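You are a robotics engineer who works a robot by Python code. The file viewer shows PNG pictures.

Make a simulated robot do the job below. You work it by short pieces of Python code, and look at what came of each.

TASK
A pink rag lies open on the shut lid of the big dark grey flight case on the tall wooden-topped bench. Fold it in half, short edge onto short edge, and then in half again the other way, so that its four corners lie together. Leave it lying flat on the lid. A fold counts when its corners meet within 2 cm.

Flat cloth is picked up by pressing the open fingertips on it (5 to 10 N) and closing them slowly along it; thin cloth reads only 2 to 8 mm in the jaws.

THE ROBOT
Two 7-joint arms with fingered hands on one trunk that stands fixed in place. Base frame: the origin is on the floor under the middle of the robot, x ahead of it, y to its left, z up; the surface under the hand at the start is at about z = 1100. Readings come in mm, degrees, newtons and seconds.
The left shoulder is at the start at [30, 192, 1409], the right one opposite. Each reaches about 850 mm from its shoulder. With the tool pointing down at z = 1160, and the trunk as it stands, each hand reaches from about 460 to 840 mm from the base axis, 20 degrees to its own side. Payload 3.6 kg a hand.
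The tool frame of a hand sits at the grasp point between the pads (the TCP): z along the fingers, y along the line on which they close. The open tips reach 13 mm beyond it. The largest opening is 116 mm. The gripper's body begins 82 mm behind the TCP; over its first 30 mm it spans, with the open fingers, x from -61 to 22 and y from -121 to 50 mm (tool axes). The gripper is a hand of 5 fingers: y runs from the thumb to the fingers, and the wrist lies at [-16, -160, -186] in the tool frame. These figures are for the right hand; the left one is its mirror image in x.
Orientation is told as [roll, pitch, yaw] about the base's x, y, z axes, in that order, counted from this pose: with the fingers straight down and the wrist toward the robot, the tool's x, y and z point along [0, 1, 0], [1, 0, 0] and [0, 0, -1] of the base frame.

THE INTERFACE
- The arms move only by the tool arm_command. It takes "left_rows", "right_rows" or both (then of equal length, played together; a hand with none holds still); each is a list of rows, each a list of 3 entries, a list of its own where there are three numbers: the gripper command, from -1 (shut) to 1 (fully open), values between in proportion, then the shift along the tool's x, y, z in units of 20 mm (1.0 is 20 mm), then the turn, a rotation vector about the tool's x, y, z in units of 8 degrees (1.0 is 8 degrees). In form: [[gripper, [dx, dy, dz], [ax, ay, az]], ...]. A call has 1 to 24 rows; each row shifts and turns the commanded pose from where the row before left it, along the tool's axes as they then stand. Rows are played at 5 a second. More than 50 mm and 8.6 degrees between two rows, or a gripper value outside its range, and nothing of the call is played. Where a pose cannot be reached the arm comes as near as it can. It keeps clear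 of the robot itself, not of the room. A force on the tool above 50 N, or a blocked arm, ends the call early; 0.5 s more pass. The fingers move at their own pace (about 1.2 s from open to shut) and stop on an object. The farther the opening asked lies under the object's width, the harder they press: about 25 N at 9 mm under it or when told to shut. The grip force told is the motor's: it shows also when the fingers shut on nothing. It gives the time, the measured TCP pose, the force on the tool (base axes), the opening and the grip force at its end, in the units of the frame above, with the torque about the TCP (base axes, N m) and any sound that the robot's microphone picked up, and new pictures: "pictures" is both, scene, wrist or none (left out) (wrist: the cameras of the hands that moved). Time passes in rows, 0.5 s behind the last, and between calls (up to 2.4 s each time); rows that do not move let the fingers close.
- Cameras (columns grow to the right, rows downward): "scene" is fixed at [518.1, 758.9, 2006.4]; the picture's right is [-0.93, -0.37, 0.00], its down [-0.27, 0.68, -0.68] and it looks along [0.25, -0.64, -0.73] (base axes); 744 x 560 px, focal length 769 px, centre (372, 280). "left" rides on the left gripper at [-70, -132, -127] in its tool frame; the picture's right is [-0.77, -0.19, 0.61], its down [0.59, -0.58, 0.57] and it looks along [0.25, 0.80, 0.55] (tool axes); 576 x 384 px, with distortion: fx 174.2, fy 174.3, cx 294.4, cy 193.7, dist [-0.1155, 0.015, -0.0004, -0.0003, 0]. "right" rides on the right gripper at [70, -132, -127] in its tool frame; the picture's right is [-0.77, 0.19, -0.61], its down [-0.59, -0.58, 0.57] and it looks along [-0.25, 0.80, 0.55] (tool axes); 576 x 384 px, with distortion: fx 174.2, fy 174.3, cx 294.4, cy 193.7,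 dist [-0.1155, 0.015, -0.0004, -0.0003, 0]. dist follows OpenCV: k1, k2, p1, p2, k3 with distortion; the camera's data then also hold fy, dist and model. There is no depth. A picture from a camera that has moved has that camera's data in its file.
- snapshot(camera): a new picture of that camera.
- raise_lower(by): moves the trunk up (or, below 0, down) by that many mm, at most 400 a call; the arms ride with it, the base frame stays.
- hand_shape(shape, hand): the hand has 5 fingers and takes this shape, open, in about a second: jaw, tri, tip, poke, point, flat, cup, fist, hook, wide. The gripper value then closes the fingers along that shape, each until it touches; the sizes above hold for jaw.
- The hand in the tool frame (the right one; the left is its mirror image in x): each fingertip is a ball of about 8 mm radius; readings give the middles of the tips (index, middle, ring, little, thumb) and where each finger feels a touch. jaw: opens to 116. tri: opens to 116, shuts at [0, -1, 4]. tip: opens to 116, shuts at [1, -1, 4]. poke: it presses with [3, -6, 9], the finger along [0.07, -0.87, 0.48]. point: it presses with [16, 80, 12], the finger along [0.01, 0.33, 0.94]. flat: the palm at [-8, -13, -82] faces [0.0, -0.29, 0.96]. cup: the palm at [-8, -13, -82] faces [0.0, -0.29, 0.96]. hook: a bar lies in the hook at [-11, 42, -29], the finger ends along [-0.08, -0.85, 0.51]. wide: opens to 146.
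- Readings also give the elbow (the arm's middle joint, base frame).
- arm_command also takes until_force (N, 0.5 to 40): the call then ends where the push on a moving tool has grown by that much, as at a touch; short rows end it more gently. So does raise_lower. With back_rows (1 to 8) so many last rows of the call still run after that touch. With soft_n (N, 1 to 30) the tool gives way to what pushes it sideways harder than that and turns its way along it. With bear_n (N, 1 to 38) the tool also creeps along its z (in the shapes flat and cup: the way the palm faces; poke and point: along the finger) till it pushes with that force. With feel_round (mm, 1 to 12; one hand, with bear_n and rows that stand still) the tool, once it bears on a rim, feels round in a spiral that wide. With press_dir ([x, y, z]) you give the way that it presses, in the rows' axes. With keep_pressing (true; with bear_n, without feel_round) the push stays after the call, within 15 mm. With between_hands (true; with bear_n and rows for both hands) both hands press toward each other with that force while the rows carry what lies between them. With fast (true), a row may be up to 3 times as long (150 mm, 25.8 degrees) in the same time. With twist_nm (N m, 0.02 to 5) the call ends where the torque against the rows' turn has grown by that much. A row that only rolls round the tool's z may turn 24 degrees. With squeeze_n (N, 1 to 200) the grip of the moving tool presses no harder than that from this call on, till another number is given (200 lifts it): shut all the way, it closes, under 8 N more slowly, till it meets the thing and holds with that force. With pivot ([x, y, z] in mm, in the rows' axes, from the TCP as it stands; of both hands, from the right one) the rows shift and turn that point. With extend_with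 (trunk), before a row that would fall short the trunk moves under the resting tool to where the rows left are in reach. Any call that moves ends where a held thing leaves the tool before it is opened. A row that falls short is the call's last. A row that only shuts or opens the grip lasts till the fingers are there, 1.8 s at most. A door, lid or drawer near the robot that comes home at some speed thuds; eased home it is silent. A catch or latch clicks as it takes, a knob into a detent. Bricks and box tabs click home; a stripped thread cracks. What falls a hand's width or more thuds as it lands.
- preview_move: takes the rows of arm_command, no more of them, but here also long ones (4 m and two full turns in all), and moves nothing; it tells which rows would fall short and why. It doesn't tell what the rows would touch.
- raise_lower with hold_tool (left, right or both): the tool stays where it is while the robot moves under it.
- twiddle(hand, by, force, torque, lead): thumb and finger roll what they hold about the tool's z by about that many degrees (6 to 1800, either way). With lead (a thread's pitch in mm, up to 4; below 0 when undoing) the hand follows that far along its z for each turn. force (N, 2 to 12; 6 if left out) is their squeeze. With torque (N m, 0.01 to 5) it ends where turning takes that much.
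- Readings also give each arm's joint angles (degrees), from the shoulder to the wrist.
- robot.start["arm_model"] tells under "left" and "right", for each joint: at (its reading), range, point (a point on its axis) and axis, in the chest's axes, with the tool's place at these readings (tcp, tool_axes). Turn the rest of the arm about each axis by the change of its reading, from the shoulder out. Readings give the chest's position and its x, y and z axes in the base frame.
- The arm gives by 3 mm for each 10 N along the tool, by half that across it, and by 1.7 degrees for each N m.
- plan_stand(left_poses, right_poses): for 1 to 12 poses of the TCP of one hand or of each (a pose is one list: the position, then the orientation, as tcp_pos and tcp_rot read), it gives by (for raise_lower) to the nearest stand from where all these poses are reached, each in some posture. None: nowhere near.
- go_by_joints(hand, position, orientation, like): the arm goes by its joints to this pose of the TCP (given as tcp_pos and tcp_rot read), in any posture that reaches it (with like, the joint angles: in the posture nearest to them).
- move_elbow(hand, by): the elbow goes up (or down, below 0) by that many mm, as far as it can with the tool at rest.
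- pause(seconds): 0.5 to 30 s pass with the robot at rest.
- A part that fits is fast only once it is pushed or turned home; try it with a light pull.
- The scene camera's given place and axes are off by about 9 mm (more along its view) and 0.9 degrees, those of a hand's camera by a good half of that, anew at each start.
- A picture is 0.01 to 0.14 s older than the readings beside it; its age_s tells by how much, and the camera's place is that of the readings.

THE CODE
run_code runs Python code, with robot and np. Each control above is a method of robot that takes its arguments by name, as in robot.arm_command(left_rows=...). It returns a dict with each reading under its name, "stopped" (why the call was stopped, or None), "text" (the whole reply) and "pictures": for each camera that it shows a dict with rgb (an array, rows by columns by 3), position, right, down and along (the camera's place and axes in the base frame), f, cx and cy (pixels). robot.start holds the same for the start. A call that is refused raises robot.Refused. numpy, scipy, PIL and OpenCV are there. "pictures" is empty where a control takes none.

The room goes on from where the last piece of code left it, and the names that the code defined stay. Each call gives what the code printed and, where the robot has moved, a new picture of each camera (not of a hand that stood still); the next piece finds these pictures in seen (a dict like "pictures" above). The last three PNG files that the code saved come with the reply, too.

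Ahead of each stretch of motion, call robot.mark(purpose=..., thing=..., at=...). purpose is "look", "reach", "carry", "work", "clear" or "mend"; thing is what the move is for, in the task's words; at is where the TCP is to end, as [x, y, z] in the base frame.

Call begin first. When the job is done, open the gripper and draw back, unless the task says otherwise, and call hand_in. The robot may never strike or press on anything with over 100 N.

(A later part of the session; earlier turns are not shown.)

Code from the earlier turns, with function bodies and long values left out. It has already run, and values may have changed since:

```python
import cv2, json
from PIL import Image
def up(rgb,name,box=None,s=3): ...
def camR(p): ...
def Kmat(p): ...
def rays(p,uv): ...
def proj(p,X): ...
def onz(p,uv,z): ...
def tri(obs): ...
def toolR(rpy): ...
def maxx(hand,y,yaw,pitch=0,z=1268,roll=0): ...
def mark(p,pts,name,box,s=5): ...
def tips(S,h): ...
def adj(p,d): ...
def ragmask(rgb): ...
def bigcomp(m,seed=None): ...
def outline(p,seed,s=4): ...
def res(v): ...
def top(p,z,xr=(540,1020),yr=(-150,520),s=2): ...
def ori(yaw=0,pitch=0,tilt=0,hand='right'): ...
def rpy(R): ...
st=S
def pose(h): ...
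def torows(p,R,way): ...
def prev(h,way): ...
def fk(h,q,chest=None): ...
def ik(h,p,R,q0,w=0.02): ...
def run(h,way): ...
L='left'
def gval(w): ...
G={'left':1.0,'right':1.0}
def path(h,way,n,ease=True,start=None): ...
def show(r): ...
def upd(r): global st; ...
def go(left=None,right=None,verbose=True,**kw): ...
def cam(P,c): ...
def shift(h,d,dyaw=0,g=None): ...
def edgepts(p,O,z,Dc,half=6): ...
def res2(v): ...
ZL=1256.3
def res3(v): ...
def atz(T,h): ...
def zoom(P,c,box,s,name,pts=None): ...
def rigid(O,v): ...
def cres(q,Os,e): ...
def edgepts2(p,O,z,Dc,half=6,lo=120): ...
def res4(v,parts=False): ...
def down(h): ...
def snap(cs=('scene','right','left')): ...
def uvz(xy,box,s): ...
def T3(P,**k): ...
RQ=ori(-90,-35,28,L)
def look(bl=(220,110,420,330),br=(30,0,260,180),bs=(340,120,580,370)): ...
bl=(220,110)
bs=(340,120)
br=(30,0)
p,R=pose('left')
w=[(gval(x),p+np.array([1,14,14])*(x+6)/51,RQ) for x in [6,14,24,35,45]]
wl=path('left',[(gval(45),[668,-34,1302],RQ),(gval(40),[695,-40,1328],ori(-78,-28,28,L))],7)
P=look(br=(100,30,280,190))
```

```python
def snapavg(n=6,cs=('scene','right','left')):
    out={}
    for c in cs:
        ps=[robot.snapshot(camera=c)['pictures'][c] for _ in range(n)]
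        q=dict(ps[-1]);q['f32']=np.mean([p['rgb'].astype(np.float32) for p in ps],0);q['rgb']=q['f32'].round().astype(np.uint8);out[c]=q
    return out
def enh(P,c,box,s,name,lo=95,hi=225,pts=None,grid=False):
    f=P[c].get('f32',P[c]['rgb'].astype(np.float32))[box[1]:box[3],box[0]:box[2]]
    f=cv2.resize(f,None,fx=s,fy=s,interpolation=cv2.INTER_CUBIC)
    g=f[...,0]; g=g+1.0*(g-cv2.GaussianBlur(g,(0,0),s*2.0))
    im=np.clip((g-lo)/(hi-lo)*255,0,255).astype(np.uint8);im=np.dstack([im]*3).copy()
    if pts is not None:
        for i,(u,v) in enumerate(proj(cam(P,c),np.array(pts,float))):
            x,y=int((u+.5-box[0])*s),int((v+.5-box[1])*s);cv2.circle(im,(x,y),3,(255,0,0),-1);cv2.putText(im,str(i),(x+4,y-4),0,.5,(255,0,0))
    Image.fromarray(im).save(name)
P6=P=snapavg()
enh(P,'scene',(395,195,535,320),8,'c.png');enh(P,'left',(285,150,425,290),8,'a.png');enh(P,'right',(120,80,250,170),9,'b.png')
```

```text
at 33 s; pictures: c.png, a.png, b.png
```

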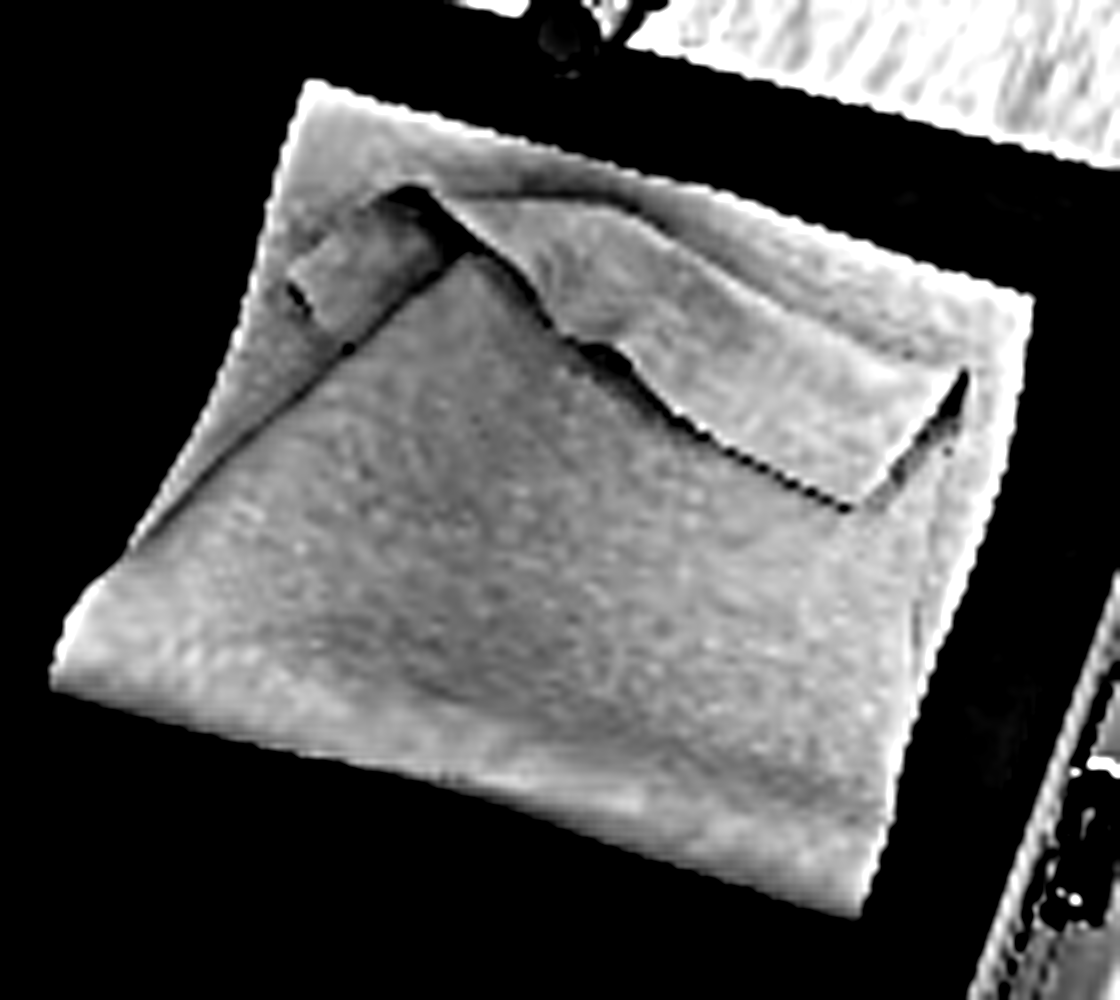

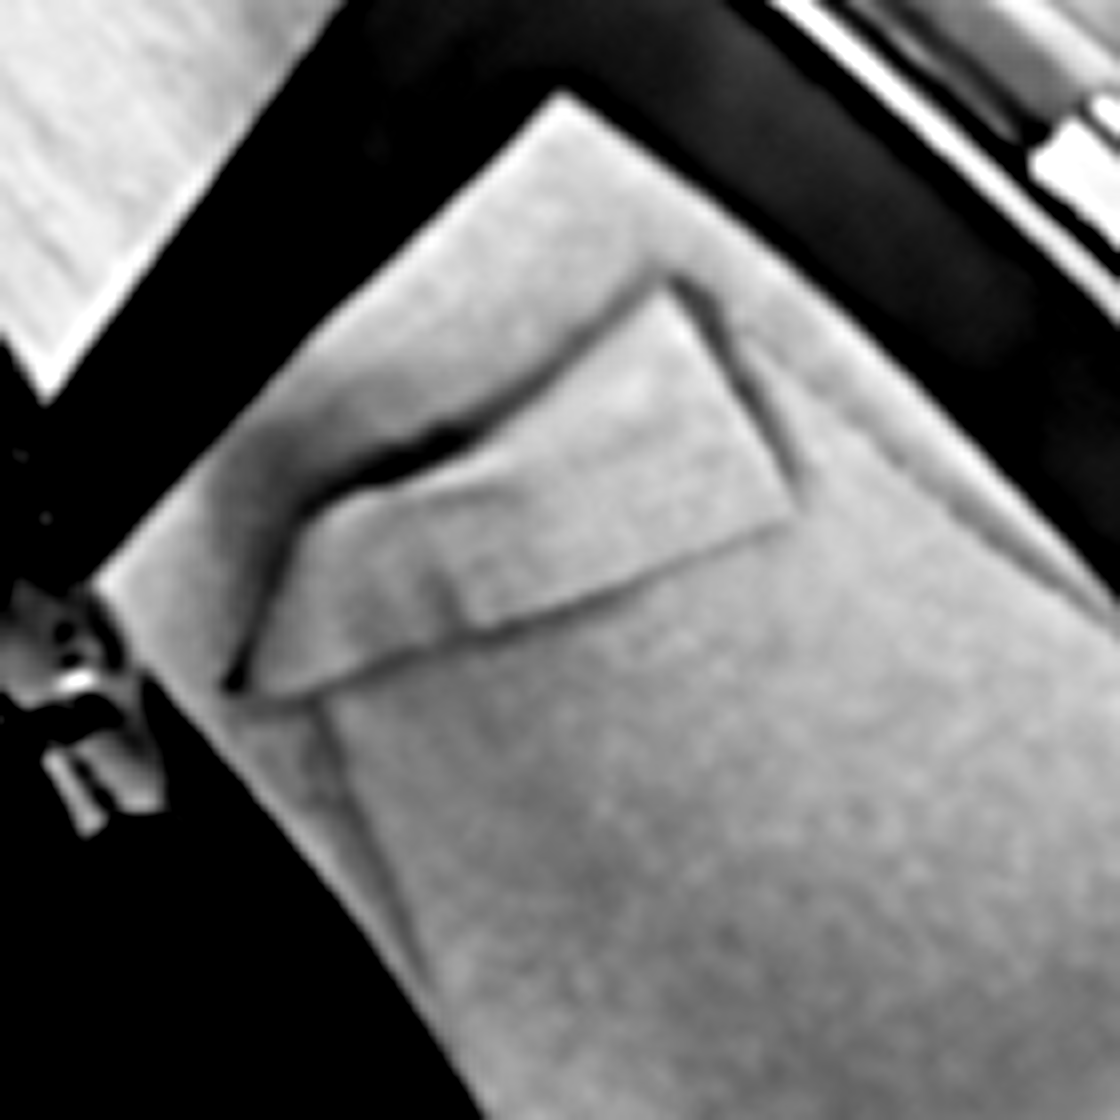

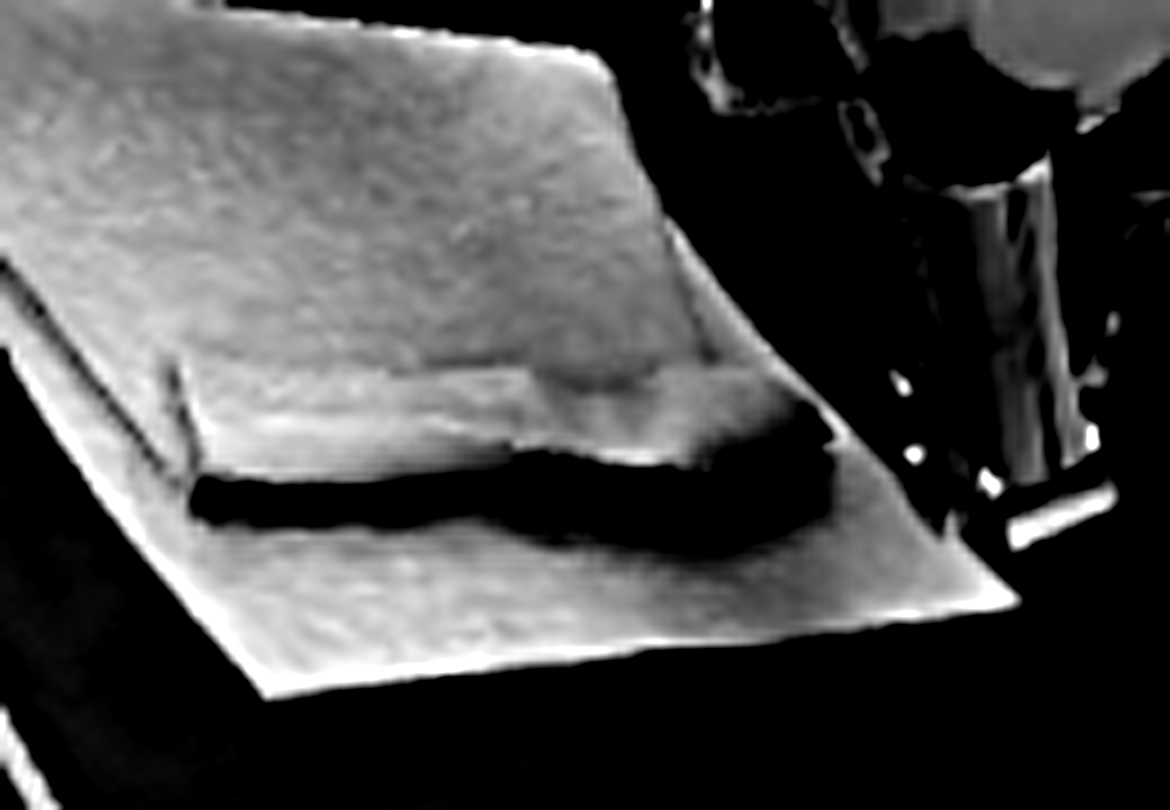

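```python
bs=(395,195);bl=(285,150);br=(120,80)
F={'arch':((412,187),(262,700),(770,375)),'apex':((610,205),(300,520),(690,468)),'ground':((288,278),(232,692),(835,437)),'mid':((605,343),(470,630),(527,370)),
'nearcorner':((860,510),(800,520),(175,355)),'nearcrease':((965,372),(668,285),(198,478)),'lowfar':((312,78),(95,582),(1020,600)),'lownear':((1035,297),(562,88),(266,700))}
for k,(s_,l_,r_) in F.items():
    print(k,T3(P,scene=(s_,bs,8),left=(l_,bl,8),right=(r_,br,9)),T3(P,scene=(s_,bs,8),right=(r_,br,9)),T3(P,scene=(s_,bs,8),left=(l_,bl,8)))
for xy in [(288,278),(315,325),(348,348),(470,250),(140,545)]:
    print(xy,[onz(cam(P,'scene'),uvz(xy,bs,8),z)[0] for z in [1258,1265,1272]])
for xy in [(322,700),(365,860),(430,980),(300,790)]:
    print('L',xy,[onz(cam(P,'left'),uvz(xy,bl,8),z)[0] for z in [1258,1265,1272]])
```

```text
arch (array([ 707.1,  -22.3, 1276.7]), np.float64(2.1)) (array([ 707.9,  -22.1, 1277.6]), np.float64(1.7)) (array([ 708.7,  -23.7, 1275.5]), np.float64(2.1))
apex (array([ 678.2,  -40.3, 1272.2]), np.float64(0.6)) (array([ 678.1,  -40.2, 1272. ]), np.float64(0.6)) (array([ 677.9,  -40.1, 1272.3]), np.float64(0.6))
ground (array([ 728.6,  -23.6, 1255.8]), np.float64(4.6)) (array([ 730.7,  -16.8, 1255.8]), np.float64(0.6)) (array([ 735.6,  -32.6, 1242.5]), np.float64(1.6))
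mid (array([ 668. ,   -9.1, 1267.5]), np.float64(0.7)) (array([ 667.9,   -8.8, 1267.4]), np.float64(0.5)) (array([ 668.7,   -9.4, 1267.3]), np.float64(0.0))
nearcorner (array([ 617.8,    7.2, 1259.8]), np.float64(1.5)) (array([ 617. ,    6. , 1259.5]), np.float64(0.3)) (array([ 617.2,    8.5, 1262.4]), np.float64(0.9))
nearcrease (array([ 607.6,  -27.6, 1265.7]), np.float64(0.8)) (array([ 607.1,  -28. , 1265.6]), np.float64(0.3)) (array([ 607.7,  -26.9, 1267.1]), np.float64(0.3))
lowfar (array([ 742.1,  -67.7, 1257.3]), np.float64(0.9)) (array([ 742.7,  -67.6, 1258. ]), np.float64(0.0)) (array([ 742.4,  -68.6, 1255.8]), np.float64(0.7))
lownear (array([ 602.1,  -62.5, 1256.1]), np.float64(0.2)) (array([ 602.1,  -62.5, 1256.1]), np.float64(0.2)) (array([ 602. ,  -62.4, 1256.2]), np.float64(0.1))
(288, 278) [array([ 729.1,  -13.7, 1258. ]), array([ 727.1,   -6.5, 1265. ]), array([ 725.1,    0.7, 1272. ])]
(315, 325) [array([ 720.6,   -3.8, 1258. ]), array([ 718.7,    3.3, 1265. ]), array([ 716.8,   10.5, 1272. ])]
(348, 348) [array([ 713.2,   -0.4, 1258. ]), array([ 711.3,    6.7, 1265. ]), array([ 709.5,   13.9, 1272. ])]
(470, 250) [array([ 700.6,  -33.4, 1258. ]), array([ 698.9,  -26. , 1265. ]), array([ 697.2,  -18.6, 1272. ])]
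(140, 545) [array([ 731.2,   60.5, 1258. ]), array([ 729.2,   67. , 1265. ]), array([ 727.2,   73.6, 1272. ])]
L (322, 700) [array([ 708.4,  -18.2, 1258. ]), array([ 702.9,  -17.1, 1265. ]), array([ 697.4,  -15.9, 1272. ])]
L (365, 860) [array([ 721.7,    8.5, 1258. ]), array([ 715.7,    8.7, 1265. ]), array([ 709.8,    9. , 1272. ])]
L (430, 980) [array([ 725.2,   31.6, 1258. ]), array([ 719.1,   31. , 1265. ]), array([ 713. ,   30.5, 1272. ])]
L (300, 790) [array([ 725. ,   -8.4, 1258. ]), array([ 718.9,   -7.6, 1265. ]), array([ 712.8,   -6.8, 1272. ])]
at 33 s; pictures: none, as the robot has not moved
```

```python
robot.mark(purpose='mend',thing='far corner of the pink rag',at=[655,-25,1303])
r=upd(robot.hand_shape(shape='tip',hand='right'));G['right']=1.0;show(r);print(st['right_fingertips'])
RS=ori(12,-10,-4);IDX=np.array([0,66.3,3.8])
def tcp_for(tip,R,off=IDX): return np.array(tip,float)-R@off
RN=ori(-25,0,0,L)
wl=path('left',[(gval(41),[676,20,1325],ori(-55,-14,15,L)),(gval(41),[668,70,1295],ori(-27,0,1,L)),(gval(41),[668,70,1283],RN)],14)
wr=path('right',[(1,[655,-150,1330],ori(16,-4,-2)),(1,tcp_for([719,-14,1305],RS),RS),(1,tcp_for([719,-11,1292],RS),RS)],14)
print(robot.preview_move(left_rows=torows(*pose('left'),wl),right_rows=torows(*pose('right'),wr))['text'])
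print(prev('right',wr+[(1,tcp_for([719,-11,1265],RS),RS),(1,tcp_for([735,-65,1265],RS),RS),(1,tcp_for([735,-65,1295],RS),RS),(1,tcp_for([625,0,1295],RS),RS),(1,tcp_for([625,0,1265],RS),RS),(1,tcp_for([605,-70,1265],RS),RS)]))
```

```text
stopped None; time_s 33.9; left_tcp_pos [686.5, -40.4, 1324.1]; left_tcp_rot [28.4, 29.7, -80.1]; left_wrist_force [-0.7, 0.0, 0.0]; left_gripper_width 41.0; left_grasp_force 0.0; right_tcp_pos [650.1, -247.8, 1333.5]; right_tcp_rot [0.1, 0.0, 21.5]; right_wrist_force [0.6, -0.8, -0.4]; right_gripper_width 106.7; right_grasp_force 0.1; 
[[-0.2, 65.0, 5.4], [-10.6, -18.8, -35.0], [-25.5, -25.7, -47.4], [-37.1, -26.9, -51.9], [-0.1, -67.1, 4.1]]
left hand would fall short: row 2, 3, 4, 5, 6, 7, 8, 9, 10, 11, 12, 13 (row 2: joint 4 at its end (1 is at the shoulder); short by 8.0 mm and 4.0 degrees; another posture of the arm reaches the last pose; with extend_with the robot looks for a place from which the rows are in reach)
left fingertips at the last pose, as now bent (base frame): [[692.0, 59.0, 1277.0], [653.0, 88.0, 1322.0], [653.0, 105.0, 1333.0], [656.0, 117.0, 1341.0], [640.0, 82.0, 1276.0]]
right fingertips at the last pose, as now bent (base frame): [[719.0, -11.0, 1290.0], [646.0, -38.0, 1347.0], [645.0, -57.0, 1359.0], [646.0, -68.0, 1363.0], [590.0, -38.0, 1314.0]]
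right hand would fall short: row 13 (row 13: the arm would meet the other arm; short by 7.0 mm and 1.0 degrees; another posture of the arm reaches the last pose; with extend_with the robot looks for a place from which the rows are in reach)
right fingertips at the last pose, as now bent (base frame): [[605.0, -70.0, 1264.0], [532.0, -97.0, 1323.0], [530.0, -116.0, 1332.0], [532.0, -127.0, 1336.0], [476.0, -97.0, 1288.0]]
at 34 s; pictures: scene, right
```

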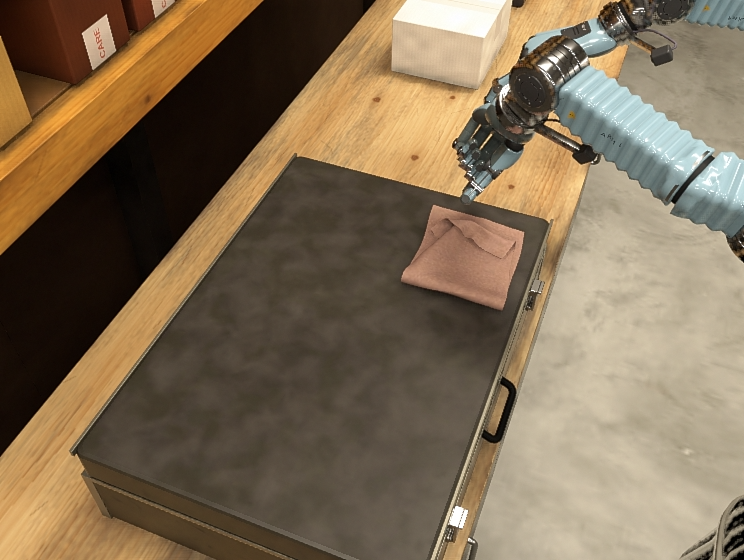

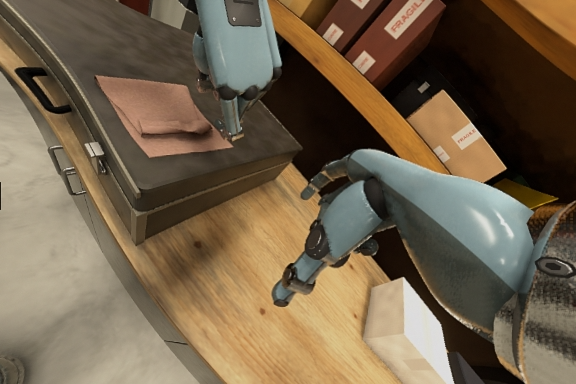

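```python
wl=path('left',[(gval(41),[668,-8,1314],ori(-72,-17,27,L)),(gval(41),[660,45,1305],ori(-45,-4,13,L)),(gval(41),[667,69,1294],ori(-27,0,1,L)),(gval(41),[668,70,1283],RN)],15)
wr=path('right',[(1,[650,-170,1330],ori(17,-4,-2)),(1,tcp_for([719,-16,1307],RS),RS),(1,tcp_for([719,-11,1292],RS),RS)],15)
def pv(wl=None,wr=None):
    a={}
    if wl is not None:a['left_rows']=torows(*pose('left'),wl)
    if wr is not None:a['right_rows']=torows(*pose('right'),wr)
    t=robot.preview_move(**a)['text'];print([x for x in t.split('\n') if 'fingertips' not in x]);return 'short' not in t
if pv(wl,wr):
    r=go(wl,wr)
    P=snapavg(3)
    enh(P,'scene',(395,195,535,320),7,'c.png');zoom(P,'right',(200,100,400,300),5,'b.png',[[730,-16,1257],[720,-4,1257],[719,-11,1257],[708,-22,1277],tips(st,'right')[0]])
```

```text
['left hand would fall short: row 1, 2, 3, 4, 5, 6, 7, 8, 9, 11 (row 1: joint 4 at its end (1 is at the shoulder); short by 7.0 mm and 2.0 degrees; another posture of the arm reaches the last pose; with extend_with the robot looks for a place from which the rows are in reach)']
at 34 s; pictures: scene, right
```

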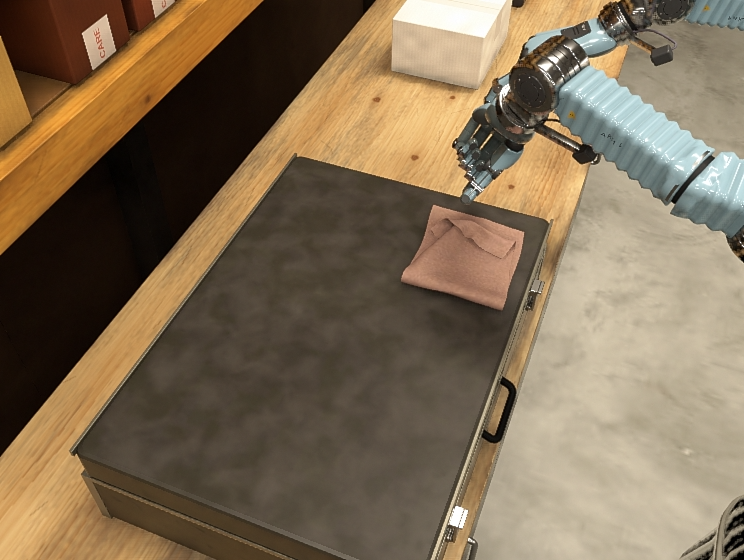

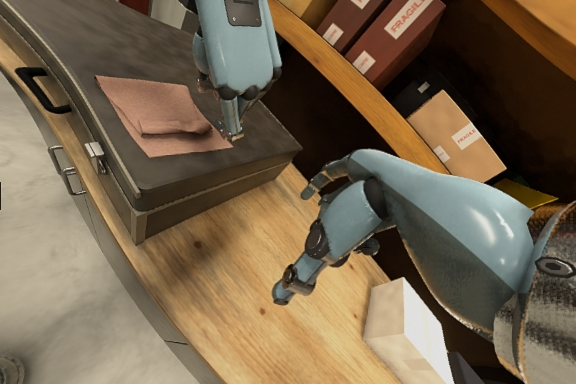

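```python
q=np.array(st['left_joint angles']);print(q,st['left_elbow'])
for a in [2,5,10,15,20,25,30]:
    qq=q.copy();qq[3]=a;pts=fk('left',qq)[2];print(a,np.linalg.norm(pts[5]-pts[1]).round(1),end=' | ')
print()
for first in [([672,-36,1318],ori(-84,-30,28,L)),([660,-25,1320],ori(-80,-25,30,L)),([650,-10,1318],ori(-78,-20,28,L)),([665,-20,1315],ori(-75,-20,33,L))]:
  for n,e in [(10,False),(12,False),(15,True)]:
    wl=path('left',[(gval(41),*first),(gval(41),[655,45,1305],ori(-45,-4,13,L)),(gval(41),[667,69,1294],ori(-27,0,1,L)),(gval(41),[668,70,1283],RN)],n,ease=e)
    try: print(first[0],n,prev('left',wl).split('\n')[0][:150])
    except Exception as ex: print(ex)
```

```text
[104.9   6.6 -52.6   7.5  81.8 -75.2 -76.3] [328.5, 83.2, 1497.0]
2 600.9 | 5 601.9 | 10 602.7 | 15 602.4 | 20 601.0 | 25 598.4 | 30 594.6 | 
[672, -36, 1318] 10 left hand would fall short: row 1, 2, 3, 4, 5, 6, 7 (row 1: joint 4 at its end (1 is at the shoulder); short by 20.0 mm and 2.0 degrees; another postu
[672, -36, 1318] 12 left hand would fall short: row 1, 2, 3, 4, 5, 6, 7, 8, 12 (row 1: joint 4 at its end (1 is at the shoulder); short by 19.0 mm and 2.0 degrees; anothe
[672, -36, 1318] 15 left hand would fall short: row 1, 2, 3, 4, 5, 6, 7, 8, 9, 10 (row 1: joint 4 at its end (1 is at the shoulder); short by 13.0 mm and 3.0 degrees; ano
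[660, -25, 1320] 10 left hand would fall short: row 1, 2, 3, 4, 5, 6, 7 (row 1: joint 4 at its end (1 is at the shoulder); short by 33.0 mm and 6.0 degrees; another postu
[660, -25, 1320] 12 left hand would fall short: row 1, 2, 3, 4, 5, 6, 7, 9 (row 1: joint 4 at its end (1 is at the shoulder); short by 32.0 mm and 5.0 degrees; another po
[660, -25, 1320] 15 left hand would fall short: row 1, 2, 3, 4, 5, 6, 7, 8, 9, 10 (row 1: joint 4 at its end (1 is at the shoulder); short by 20.0 mm and 3.0 degrees; ano
[650, -10, 1318] 10 left hand would fall short: row 1, 2, 3, 4, 5, 6, 10 (row 1: joint 4 at its end (1 is at the shoulder); short by 41.0 mm and 7.0 degrees; another post
[650, -10, 1318] 12 left hand would fall short: row 1, 2, 3, 4, 5, 6, 7, 9 (row 1: joint 4 at its end (1 is at the shoulder); short by 36.0 mm and 6.0 degrees; another po
[650, -10, 1318] 15 left hand would fall short: row 1, 2, 3, 4, 5, 6, 7, 9, 11 (row 1: joint 4 at its end (1 is at the shoulder); short by 17.0 mm and 3.0 degrees; anothe
[665, -20, 1315] 10 left hand would fall short: row 1, 2, 3, 4, 5, 7 (row 1: joint 4 at its end (1 is at the shoulder); short by 24.0 mm and 7.0 degrees; another posture 
[665, -20, 1315] 12 left hand would fall short: row 1, 2, 3, 4, 5, 7, 10 (row 1: joint 4 at its end (1 is at the shoulder); short by 20.0 mm and 6.0 degrees; another post
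[665, -20, 1315] 15 left hand would fall short: row 1, 2, 3, 4, 5, 6, 7, 9, 11 (row 1: joint 4 at its end (1 is at the shoulder); short by 10.0 mm and 3.0 degrees; anothe
at 34 s; pictures: scene
```

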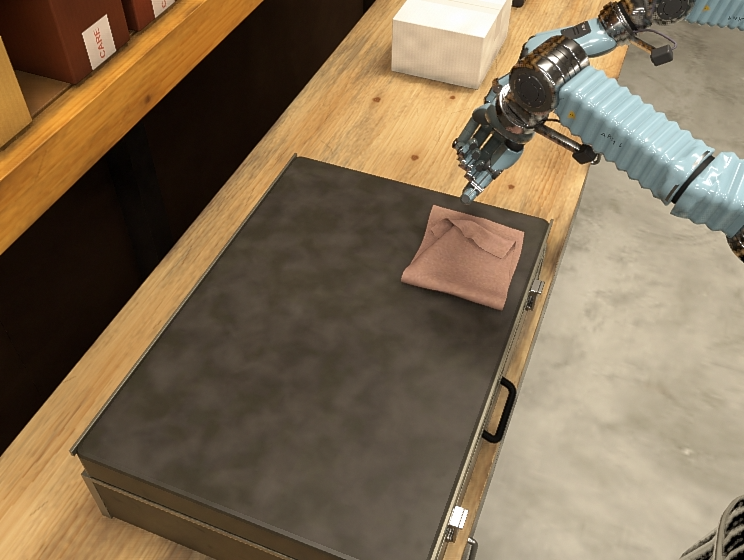

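```python
q0=np.array(st['left_joint angles'])
qt,e=ik('left',np.array([668,70,1312.]),RN,np.array([80,35,-45,65,70,-80,-20.]),w=0.05);print(qt,e,fk('left',qt)[2][3])
for s in np.linspace(0,1,9):
    p,R,pts=fk('left',q0+(qt-q0)*s);print(round(s,2),p,rpy(R),(p+R@np.array([0,28,5]))[2].round(1),(p+R@np.array([0,-30,5]))[2].round(1))
```

```text
[ 69.6  39.8 -34.3  80.1  56.5 -72.   17.6] 0.08243291333573437 [ 324.2  312.3 1372.2]
0.0 [ 684.1  -40.2 1322.4] [ 28.3  29.6 -80. ] 1304.7 1333.4
0.12 [ 687.2  -32.8 1310.5] [ 24.8  26.1 -74.2] 1294.1 1319.6
0.25 [ 689.3  -23.2 1302. ] [ 21.6  22.5 -67.9] 1287.0 1309.2
0.38 [ 690.4  -11.5 1296.9] [ 18.5  18.9 -61.2] 1283.3 1302.1
0.5 [ 690.1    2.4 1294.8] [ 15.3  15.2 -54.1] 1282.7 1298.0
0.62 [ 688.2   18.  1295.4] [ 11.9  11.5 -46.9] 1285.1 1296.6
0.75 [ 684.2   34.9 1298.7] [  8.3   7.6 -39.6] 1290.0 1297.8
0.88 [ 677.7   52.5 1304.3] [  4.4   3.8 -32.2] 1297.5 1301.3
1.0 [ 668.   70. 1312.] [ -0.   0. -25.] 1307.0 1307.0
at 34 s; pictures: none, as the robot has not moved
```

```python
qt,e=ik('left',np.array([668,70,1348.]),RN,np.array([82,35,-42,65,65,-80,-10.]),w=0.05);print(qt,e)
zs=[]
for s in np.linspace(0,1,11):
    p,R,pts=fk('left',q0+(qt-q0)*s);zs.append((p+R@np.array([0,28,5]))[2])
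print(np.array(zs))
if min(zs)>1293:
    robot.mark(purpose='mend',thing='pink rag, to hold it down at the fold',at=[668,70,1272])
    r=upd(robot.go_by_joints(hand='left',position=[668,70,1348],orientation=rpy(RN).tolist(),like=qt.tolist()));show(r);print(st['left_joint angles'])
```

```text
[ 73.7  39.9 -33.4  78.   58.4 -75.   16.8] 0.05964726008816689
[1304.7 1299.9 1297.4 1297.1 1298.9 1302.5 1307.8 1314.7 1322.9 1332.4 1343. ]
stopped None; time_s 36.8; left_tcp_pos [668.6, 69.0, 1349.1]; left_tcp_rot [0.0, -0.1, -25.2]; left_wrist_force [0.6, 0.0, 0.1]; left_gripper_width 41.0; left_grasp_force 0.2; right_tcp_pos [651.1, -248.3, 1332.6]; right_tcp_rot [-0.3, 0.2, 21.5]; right_wrist_force [0.1, 1.1, 0.0]; right_gripper_width 116.1; right_grasp_force 0.0; 
[73.0, 39.6, -32.2, 78.6, 57.6, -75.6, 16.6]
at 37 s; pictures: scene, left
```

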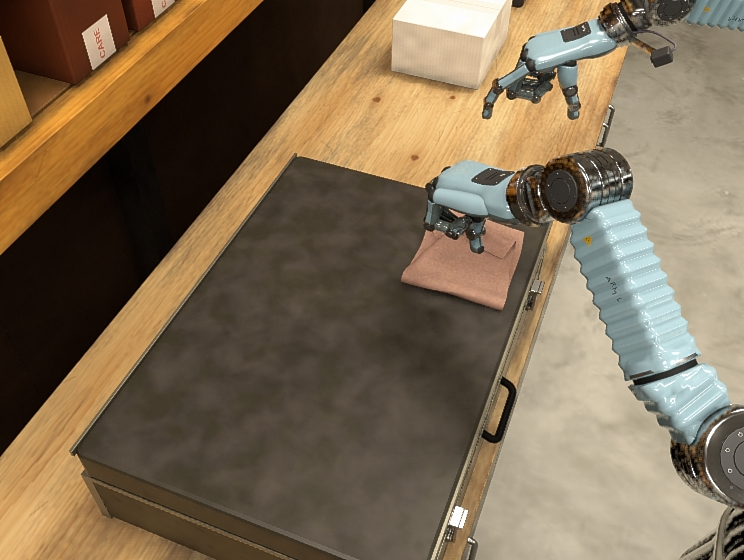

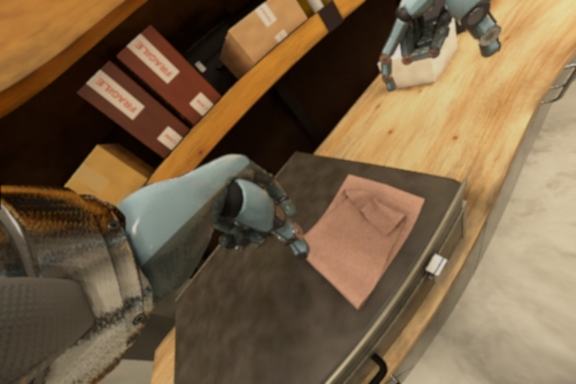

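```python
wl=path('left',[(gval(41),[668,70,1276],RN)],12)
wr=path('right',[(1,[652,-140,1330],ori(16,-4,-2)),(1,tcp_for([719,-16,1307],RS),RS),(1,tcp_for([719,-11,1292],RS),RS)],12)
if pv(wl,wr):
    r=go(wl,wr,verbose=False)
    r=go([shift('left',[0,0,-2])]*5,bear_n=6,keep_pressing=True)
    P=snapavg(3)
    K=[[730,-16,1257],[720,-4,1257],[719,-11,1257],[708,-22,1277],tips(st,'right')[0]]
    print(tips(st,'right')[0])
    zoom(P,'scene',(395,170,555,320),7,'c.png',K);zoom(P,'right',(220,130,380,290),7,'b.png',K);zoom(P,'left',(280,130,460,310),6,'a.png',K)
```

```text
['every row is in reach']
stopped None; time_s 39.6; left_tcp_pos [667.6, 70.1, 1274.9]; left_tcp_rot [0.0, 0.0, -24.6]; left_wrist_force [-0.6, 0.8, 0.8]; left_gripper_width 41.0; left_grasp_force 0.1; right_tcp_pos [656.4, -25.7, 1308.1]; right_tcp_rot [3.8, 9.8, 12.0]; right_wrist_force [0.0, 0.2, -0.4]; right_gripper_width 116.1; right_grasp_force 0.0; 
time_s: 40.9
left_tcp_pos: [668.8, 69.7, 1270.2]
left_tcp_rot: [0.1, -0.2, -24.7]
left_wrist_force: [-0.4, 0.7, 6.1]
left_mean force: [-0.16, 0.28, 4.71]
left_still pressing with: 6
left_moment: [-0.02, -0.03, -0.02]
left_gripper_width: 41.1
left_grasp_force: 0.2
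left_shape: tip
left_fingertips: [[-0.4, 27.8, 4.1], [9.3, -19.0, -41.7], [24.5, -26.8, -52.2], [37.2, -28.8, -60.6], [-0.6, -28.1, 5.4]]
left_joint angles: [64.1, 38.5, -34.1, 82.1, 52.4, -69.0, 18.1]
left_elbow: [317.6, 316.1, 1343.2]
right_tcp_pos: [655.9, -26.0, 1308.4]
right_tcp_rot: [3.8, 9.7, 12.0]
right_wrist_force: [-0.8, 0.5, 0.0]
right_mean force: [0.14, -0.05, -0.07]
right_moment: [-0.03, -0.01, 0.04]
right_gripper_width: 116.1
right_grasp_force: 0.1
right_shape: tip
right_fingertips: [[0.4, 66.3, 4.9], [-9.3, -19.7, -41.4], [-26.1, -26.3, -50.5], [-37.6, -28.9, -58.0], [-0.1, -67.1, 4.1]]
right_joint angles: [91.6, 42.3, -69.2, 73.9, -106.4, 66.3, -135.6]
right_elbow: [338.2, -283.2, 1474.5]
left joints allow a turn about the tool's z of: [40.0, -30.0]
trunk travel left (down, up): [-601.0, 161.0]
chest position: [2.9, -0.6, 1408.3]
chest axes: [[1.0, 0.0001, -0.0072], [-0.0001, 1.0, -0.0001], [0.0072, 0.0001, 1.0]]
[ 718.9  -11.9 1292.4]
at 41 s; pictures: scene, right, left, c.png, b.png, a.png
```

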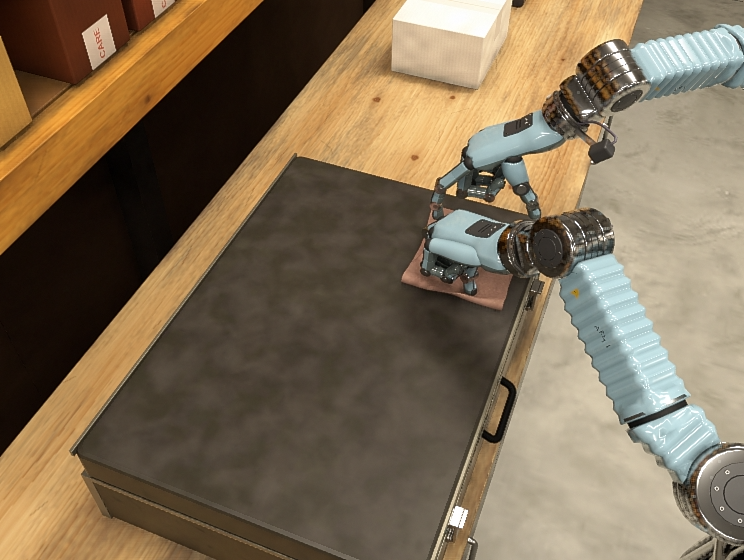

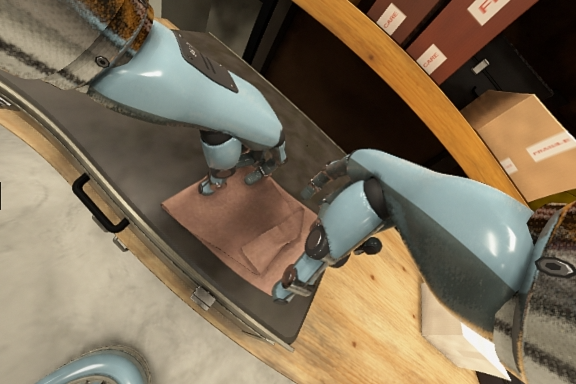

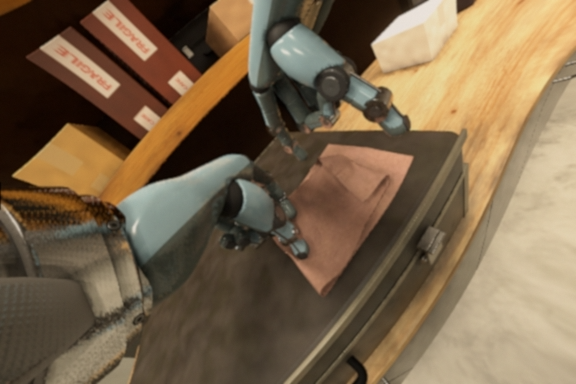

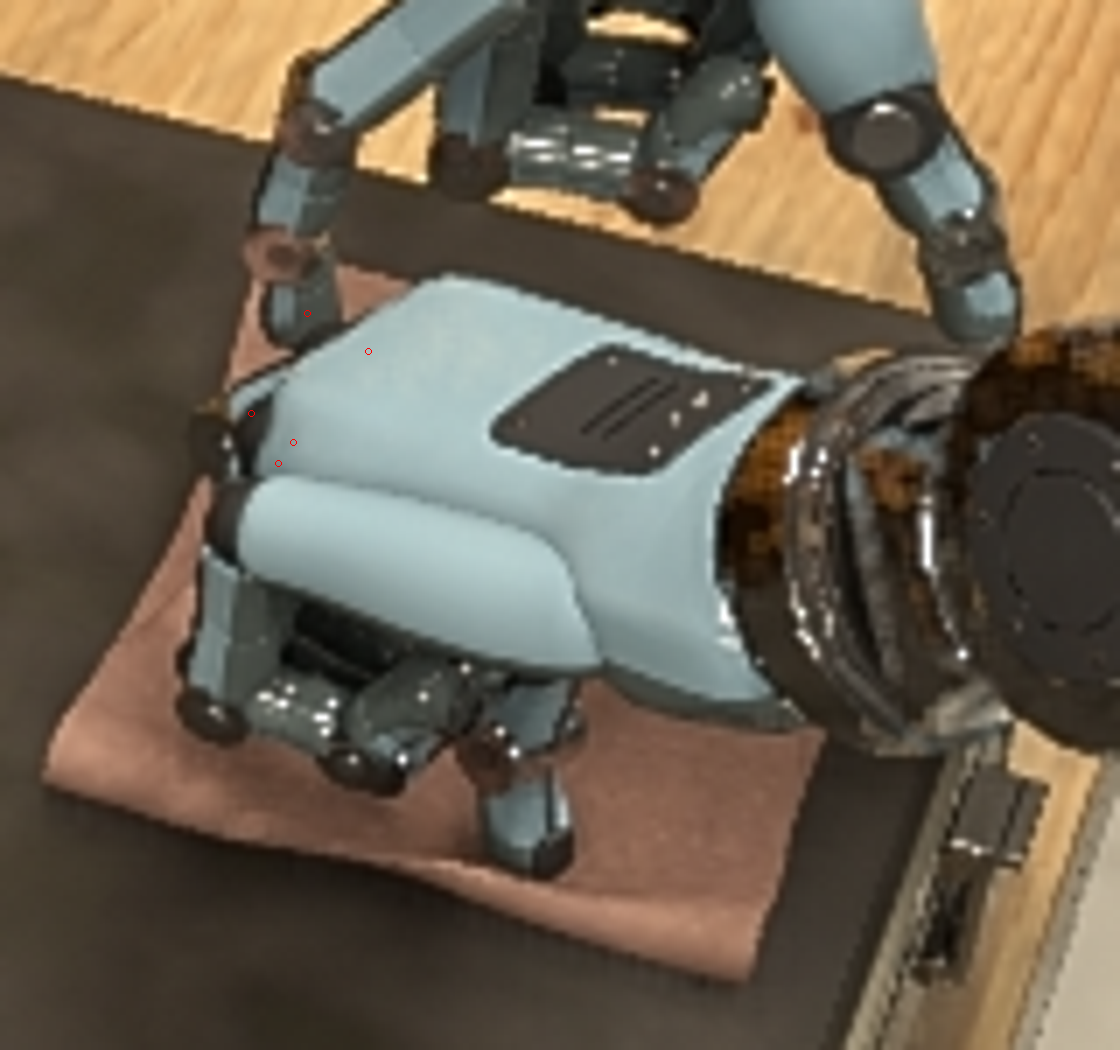

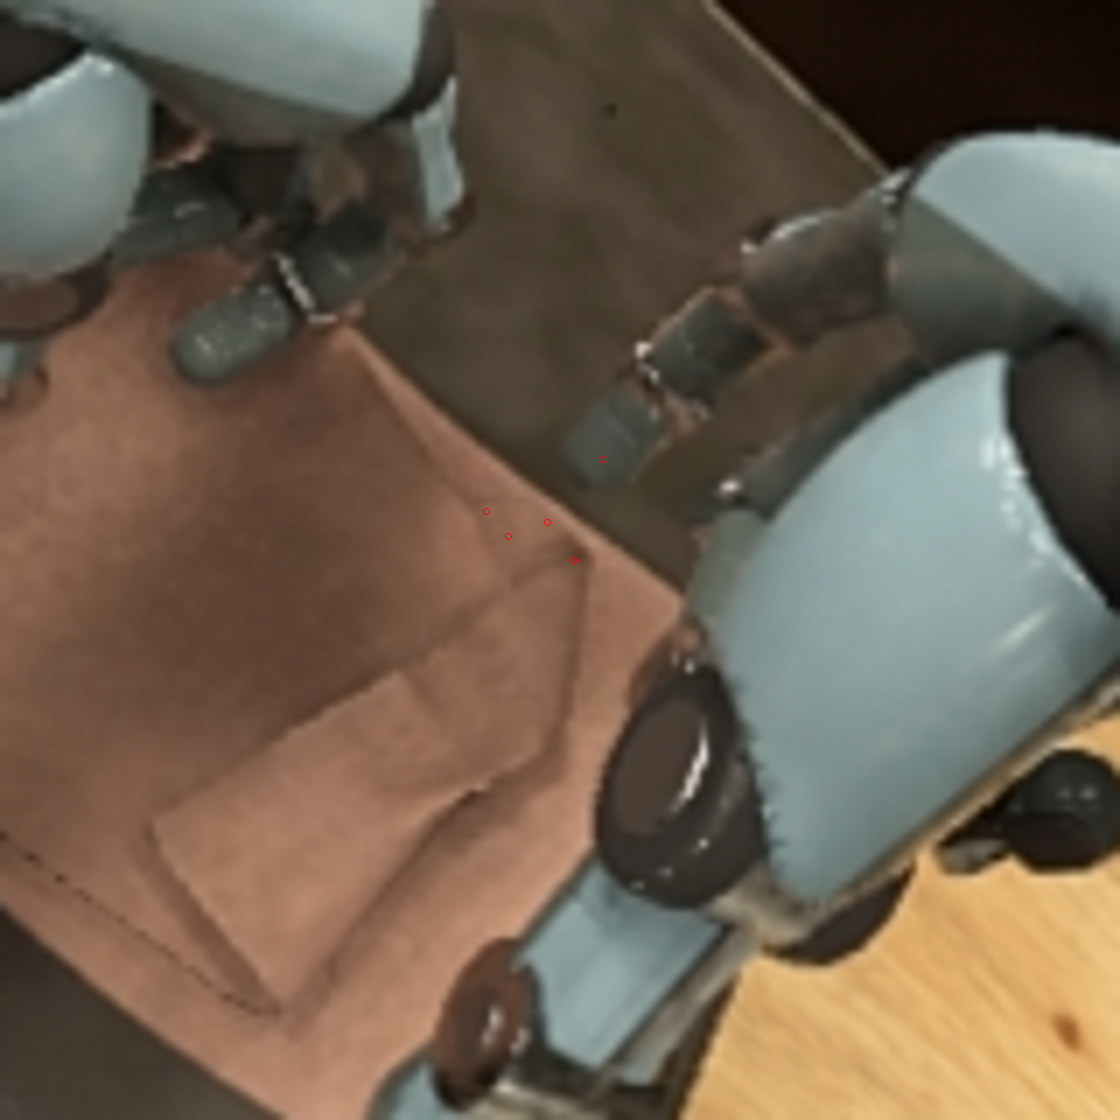

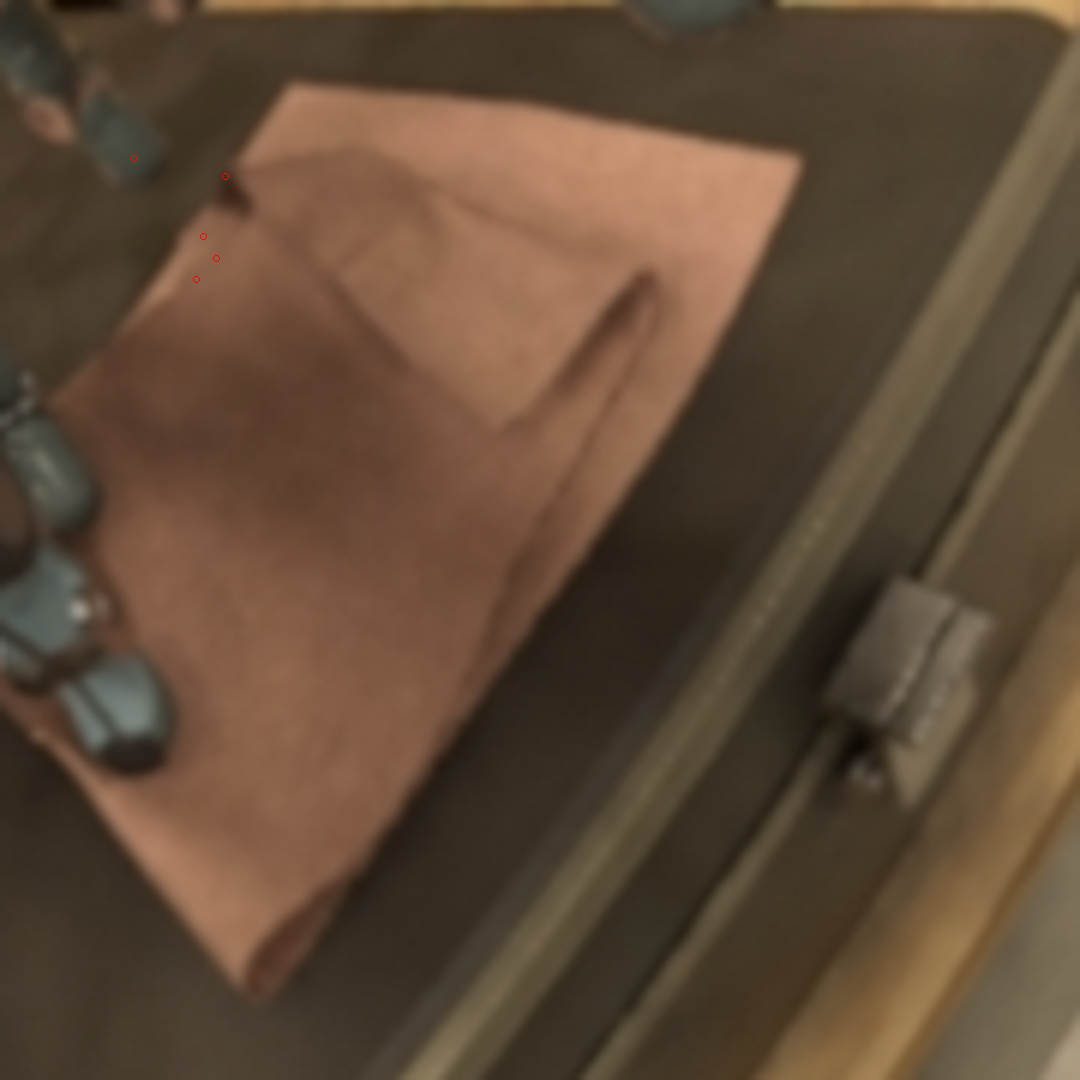

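```python
IDX=np.array([0.2,66,4.6])
wr=path('right',[(1,tcp_for([719.5,-11.5,1268],RS,IDX),RS)],4)
r=go(None,wr,verbose=False)
r=go(None,[shift('right',[0,0,-1])]*5,bear_n=2,press_dir=down('right'))
print(tips(st,'right')[0])
def look2(K=None,bs=(395,170,555,320),br=(220,130,380,290),bl=(280,130,460,310)):
    P=snapavg(3)
    zoom(P,'scene',bs,6,'c.png',K);zoom(P,'right',br,6,'b.png',K);zoom(P,'left',bl,5,'a.png',K);return P
P=look2()
```

```text
stopped None; time_s 41.9; left_tcp_pos [669.0, 69.5, 1270.4]; left_tcp_rot [0.1, -0.5, -24.7]; left_wrist_force [-0.6, 1.6, 7.4]; left_gripper_width 39.0; left_grasp_force 0.0; right_tcp_pos [656.1, -22.0, 1284.4]; right_tcp_rot [4.4, 9.7, 12.0]; right_wrist_force [-0.1, 0.6, -0.3]; right_gripper_width 116.1; right_grasp_force 0.1; 
time_s: 43.1
left_tcp_pos: [668.7, 69.6, 1270.2]
left_tcp_rot: [0.1, -0.5, -24.7]
left_wrist_force: [-0.4, -0.2, 5.7]
left_mean force: [-0.34, 0.51, 6.21]
left_still pressing with: 6
left_moment: [-0.05, -0.06, 0.0]
left_gripper_width: 40.5
left_grasp_force: 0.0
left_shape: tip
left_fingertips: [[0.0, 28.1, 3.8], [9.9, -19.9, -40.3], [24.5, -26.8, -52.2], [37.2, -28.8, -60.6], [0.4, -28.9, 4.0]]
left_joint angles: [64.0, 38.5, -34.1, 82.1, 52.3, -68.9, 18.1]
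left_elbow: [317.6, 316.1, 1343.2]
right_tcp_pos: [656.0, -22.2, 1281.6]
right_tcp_rot: [4.2, 10.1, 12.0]
right_wrist_force: [-0.5, -0.2, 1.8]
right_mean force: [0.05, -0.24, 0.63]
right_moment: [0.02, -0.09, -0.03]
right_gripper_width: 116.1
right_grasp_force: 0.0
right_shape: tip
right_fingertips: [[0.4, 66.3, 4.9], [-9.3, -19.7, -41.4], [-26.1, -26.3, -50.5], [-37.6, -28.9, -58.0], [-0.1, -67.1, 4.1]]
right_joint angles: [89.4, 41.5, -70.2, 74.3, -108.0, 64.2, -134.2]
right_elbow: [339.3, -285.3, 1459.6]
right joints allow a turn about the tool's z of: [60.0, -20.0]
trunk travel left (down, up): [-601.0, 161.0]
chest position: [2.7, -0.6, 1408.3]
chest axes: [[1.0, -0.0001, -0.0071], [0.0001, 1.0, 0.0], [0.0071, 0.0, 1.0]]
[ 718.9   -8.1 1265.2]
at 43 s; pictures: scene, right, c.png, b.png, a.png
```

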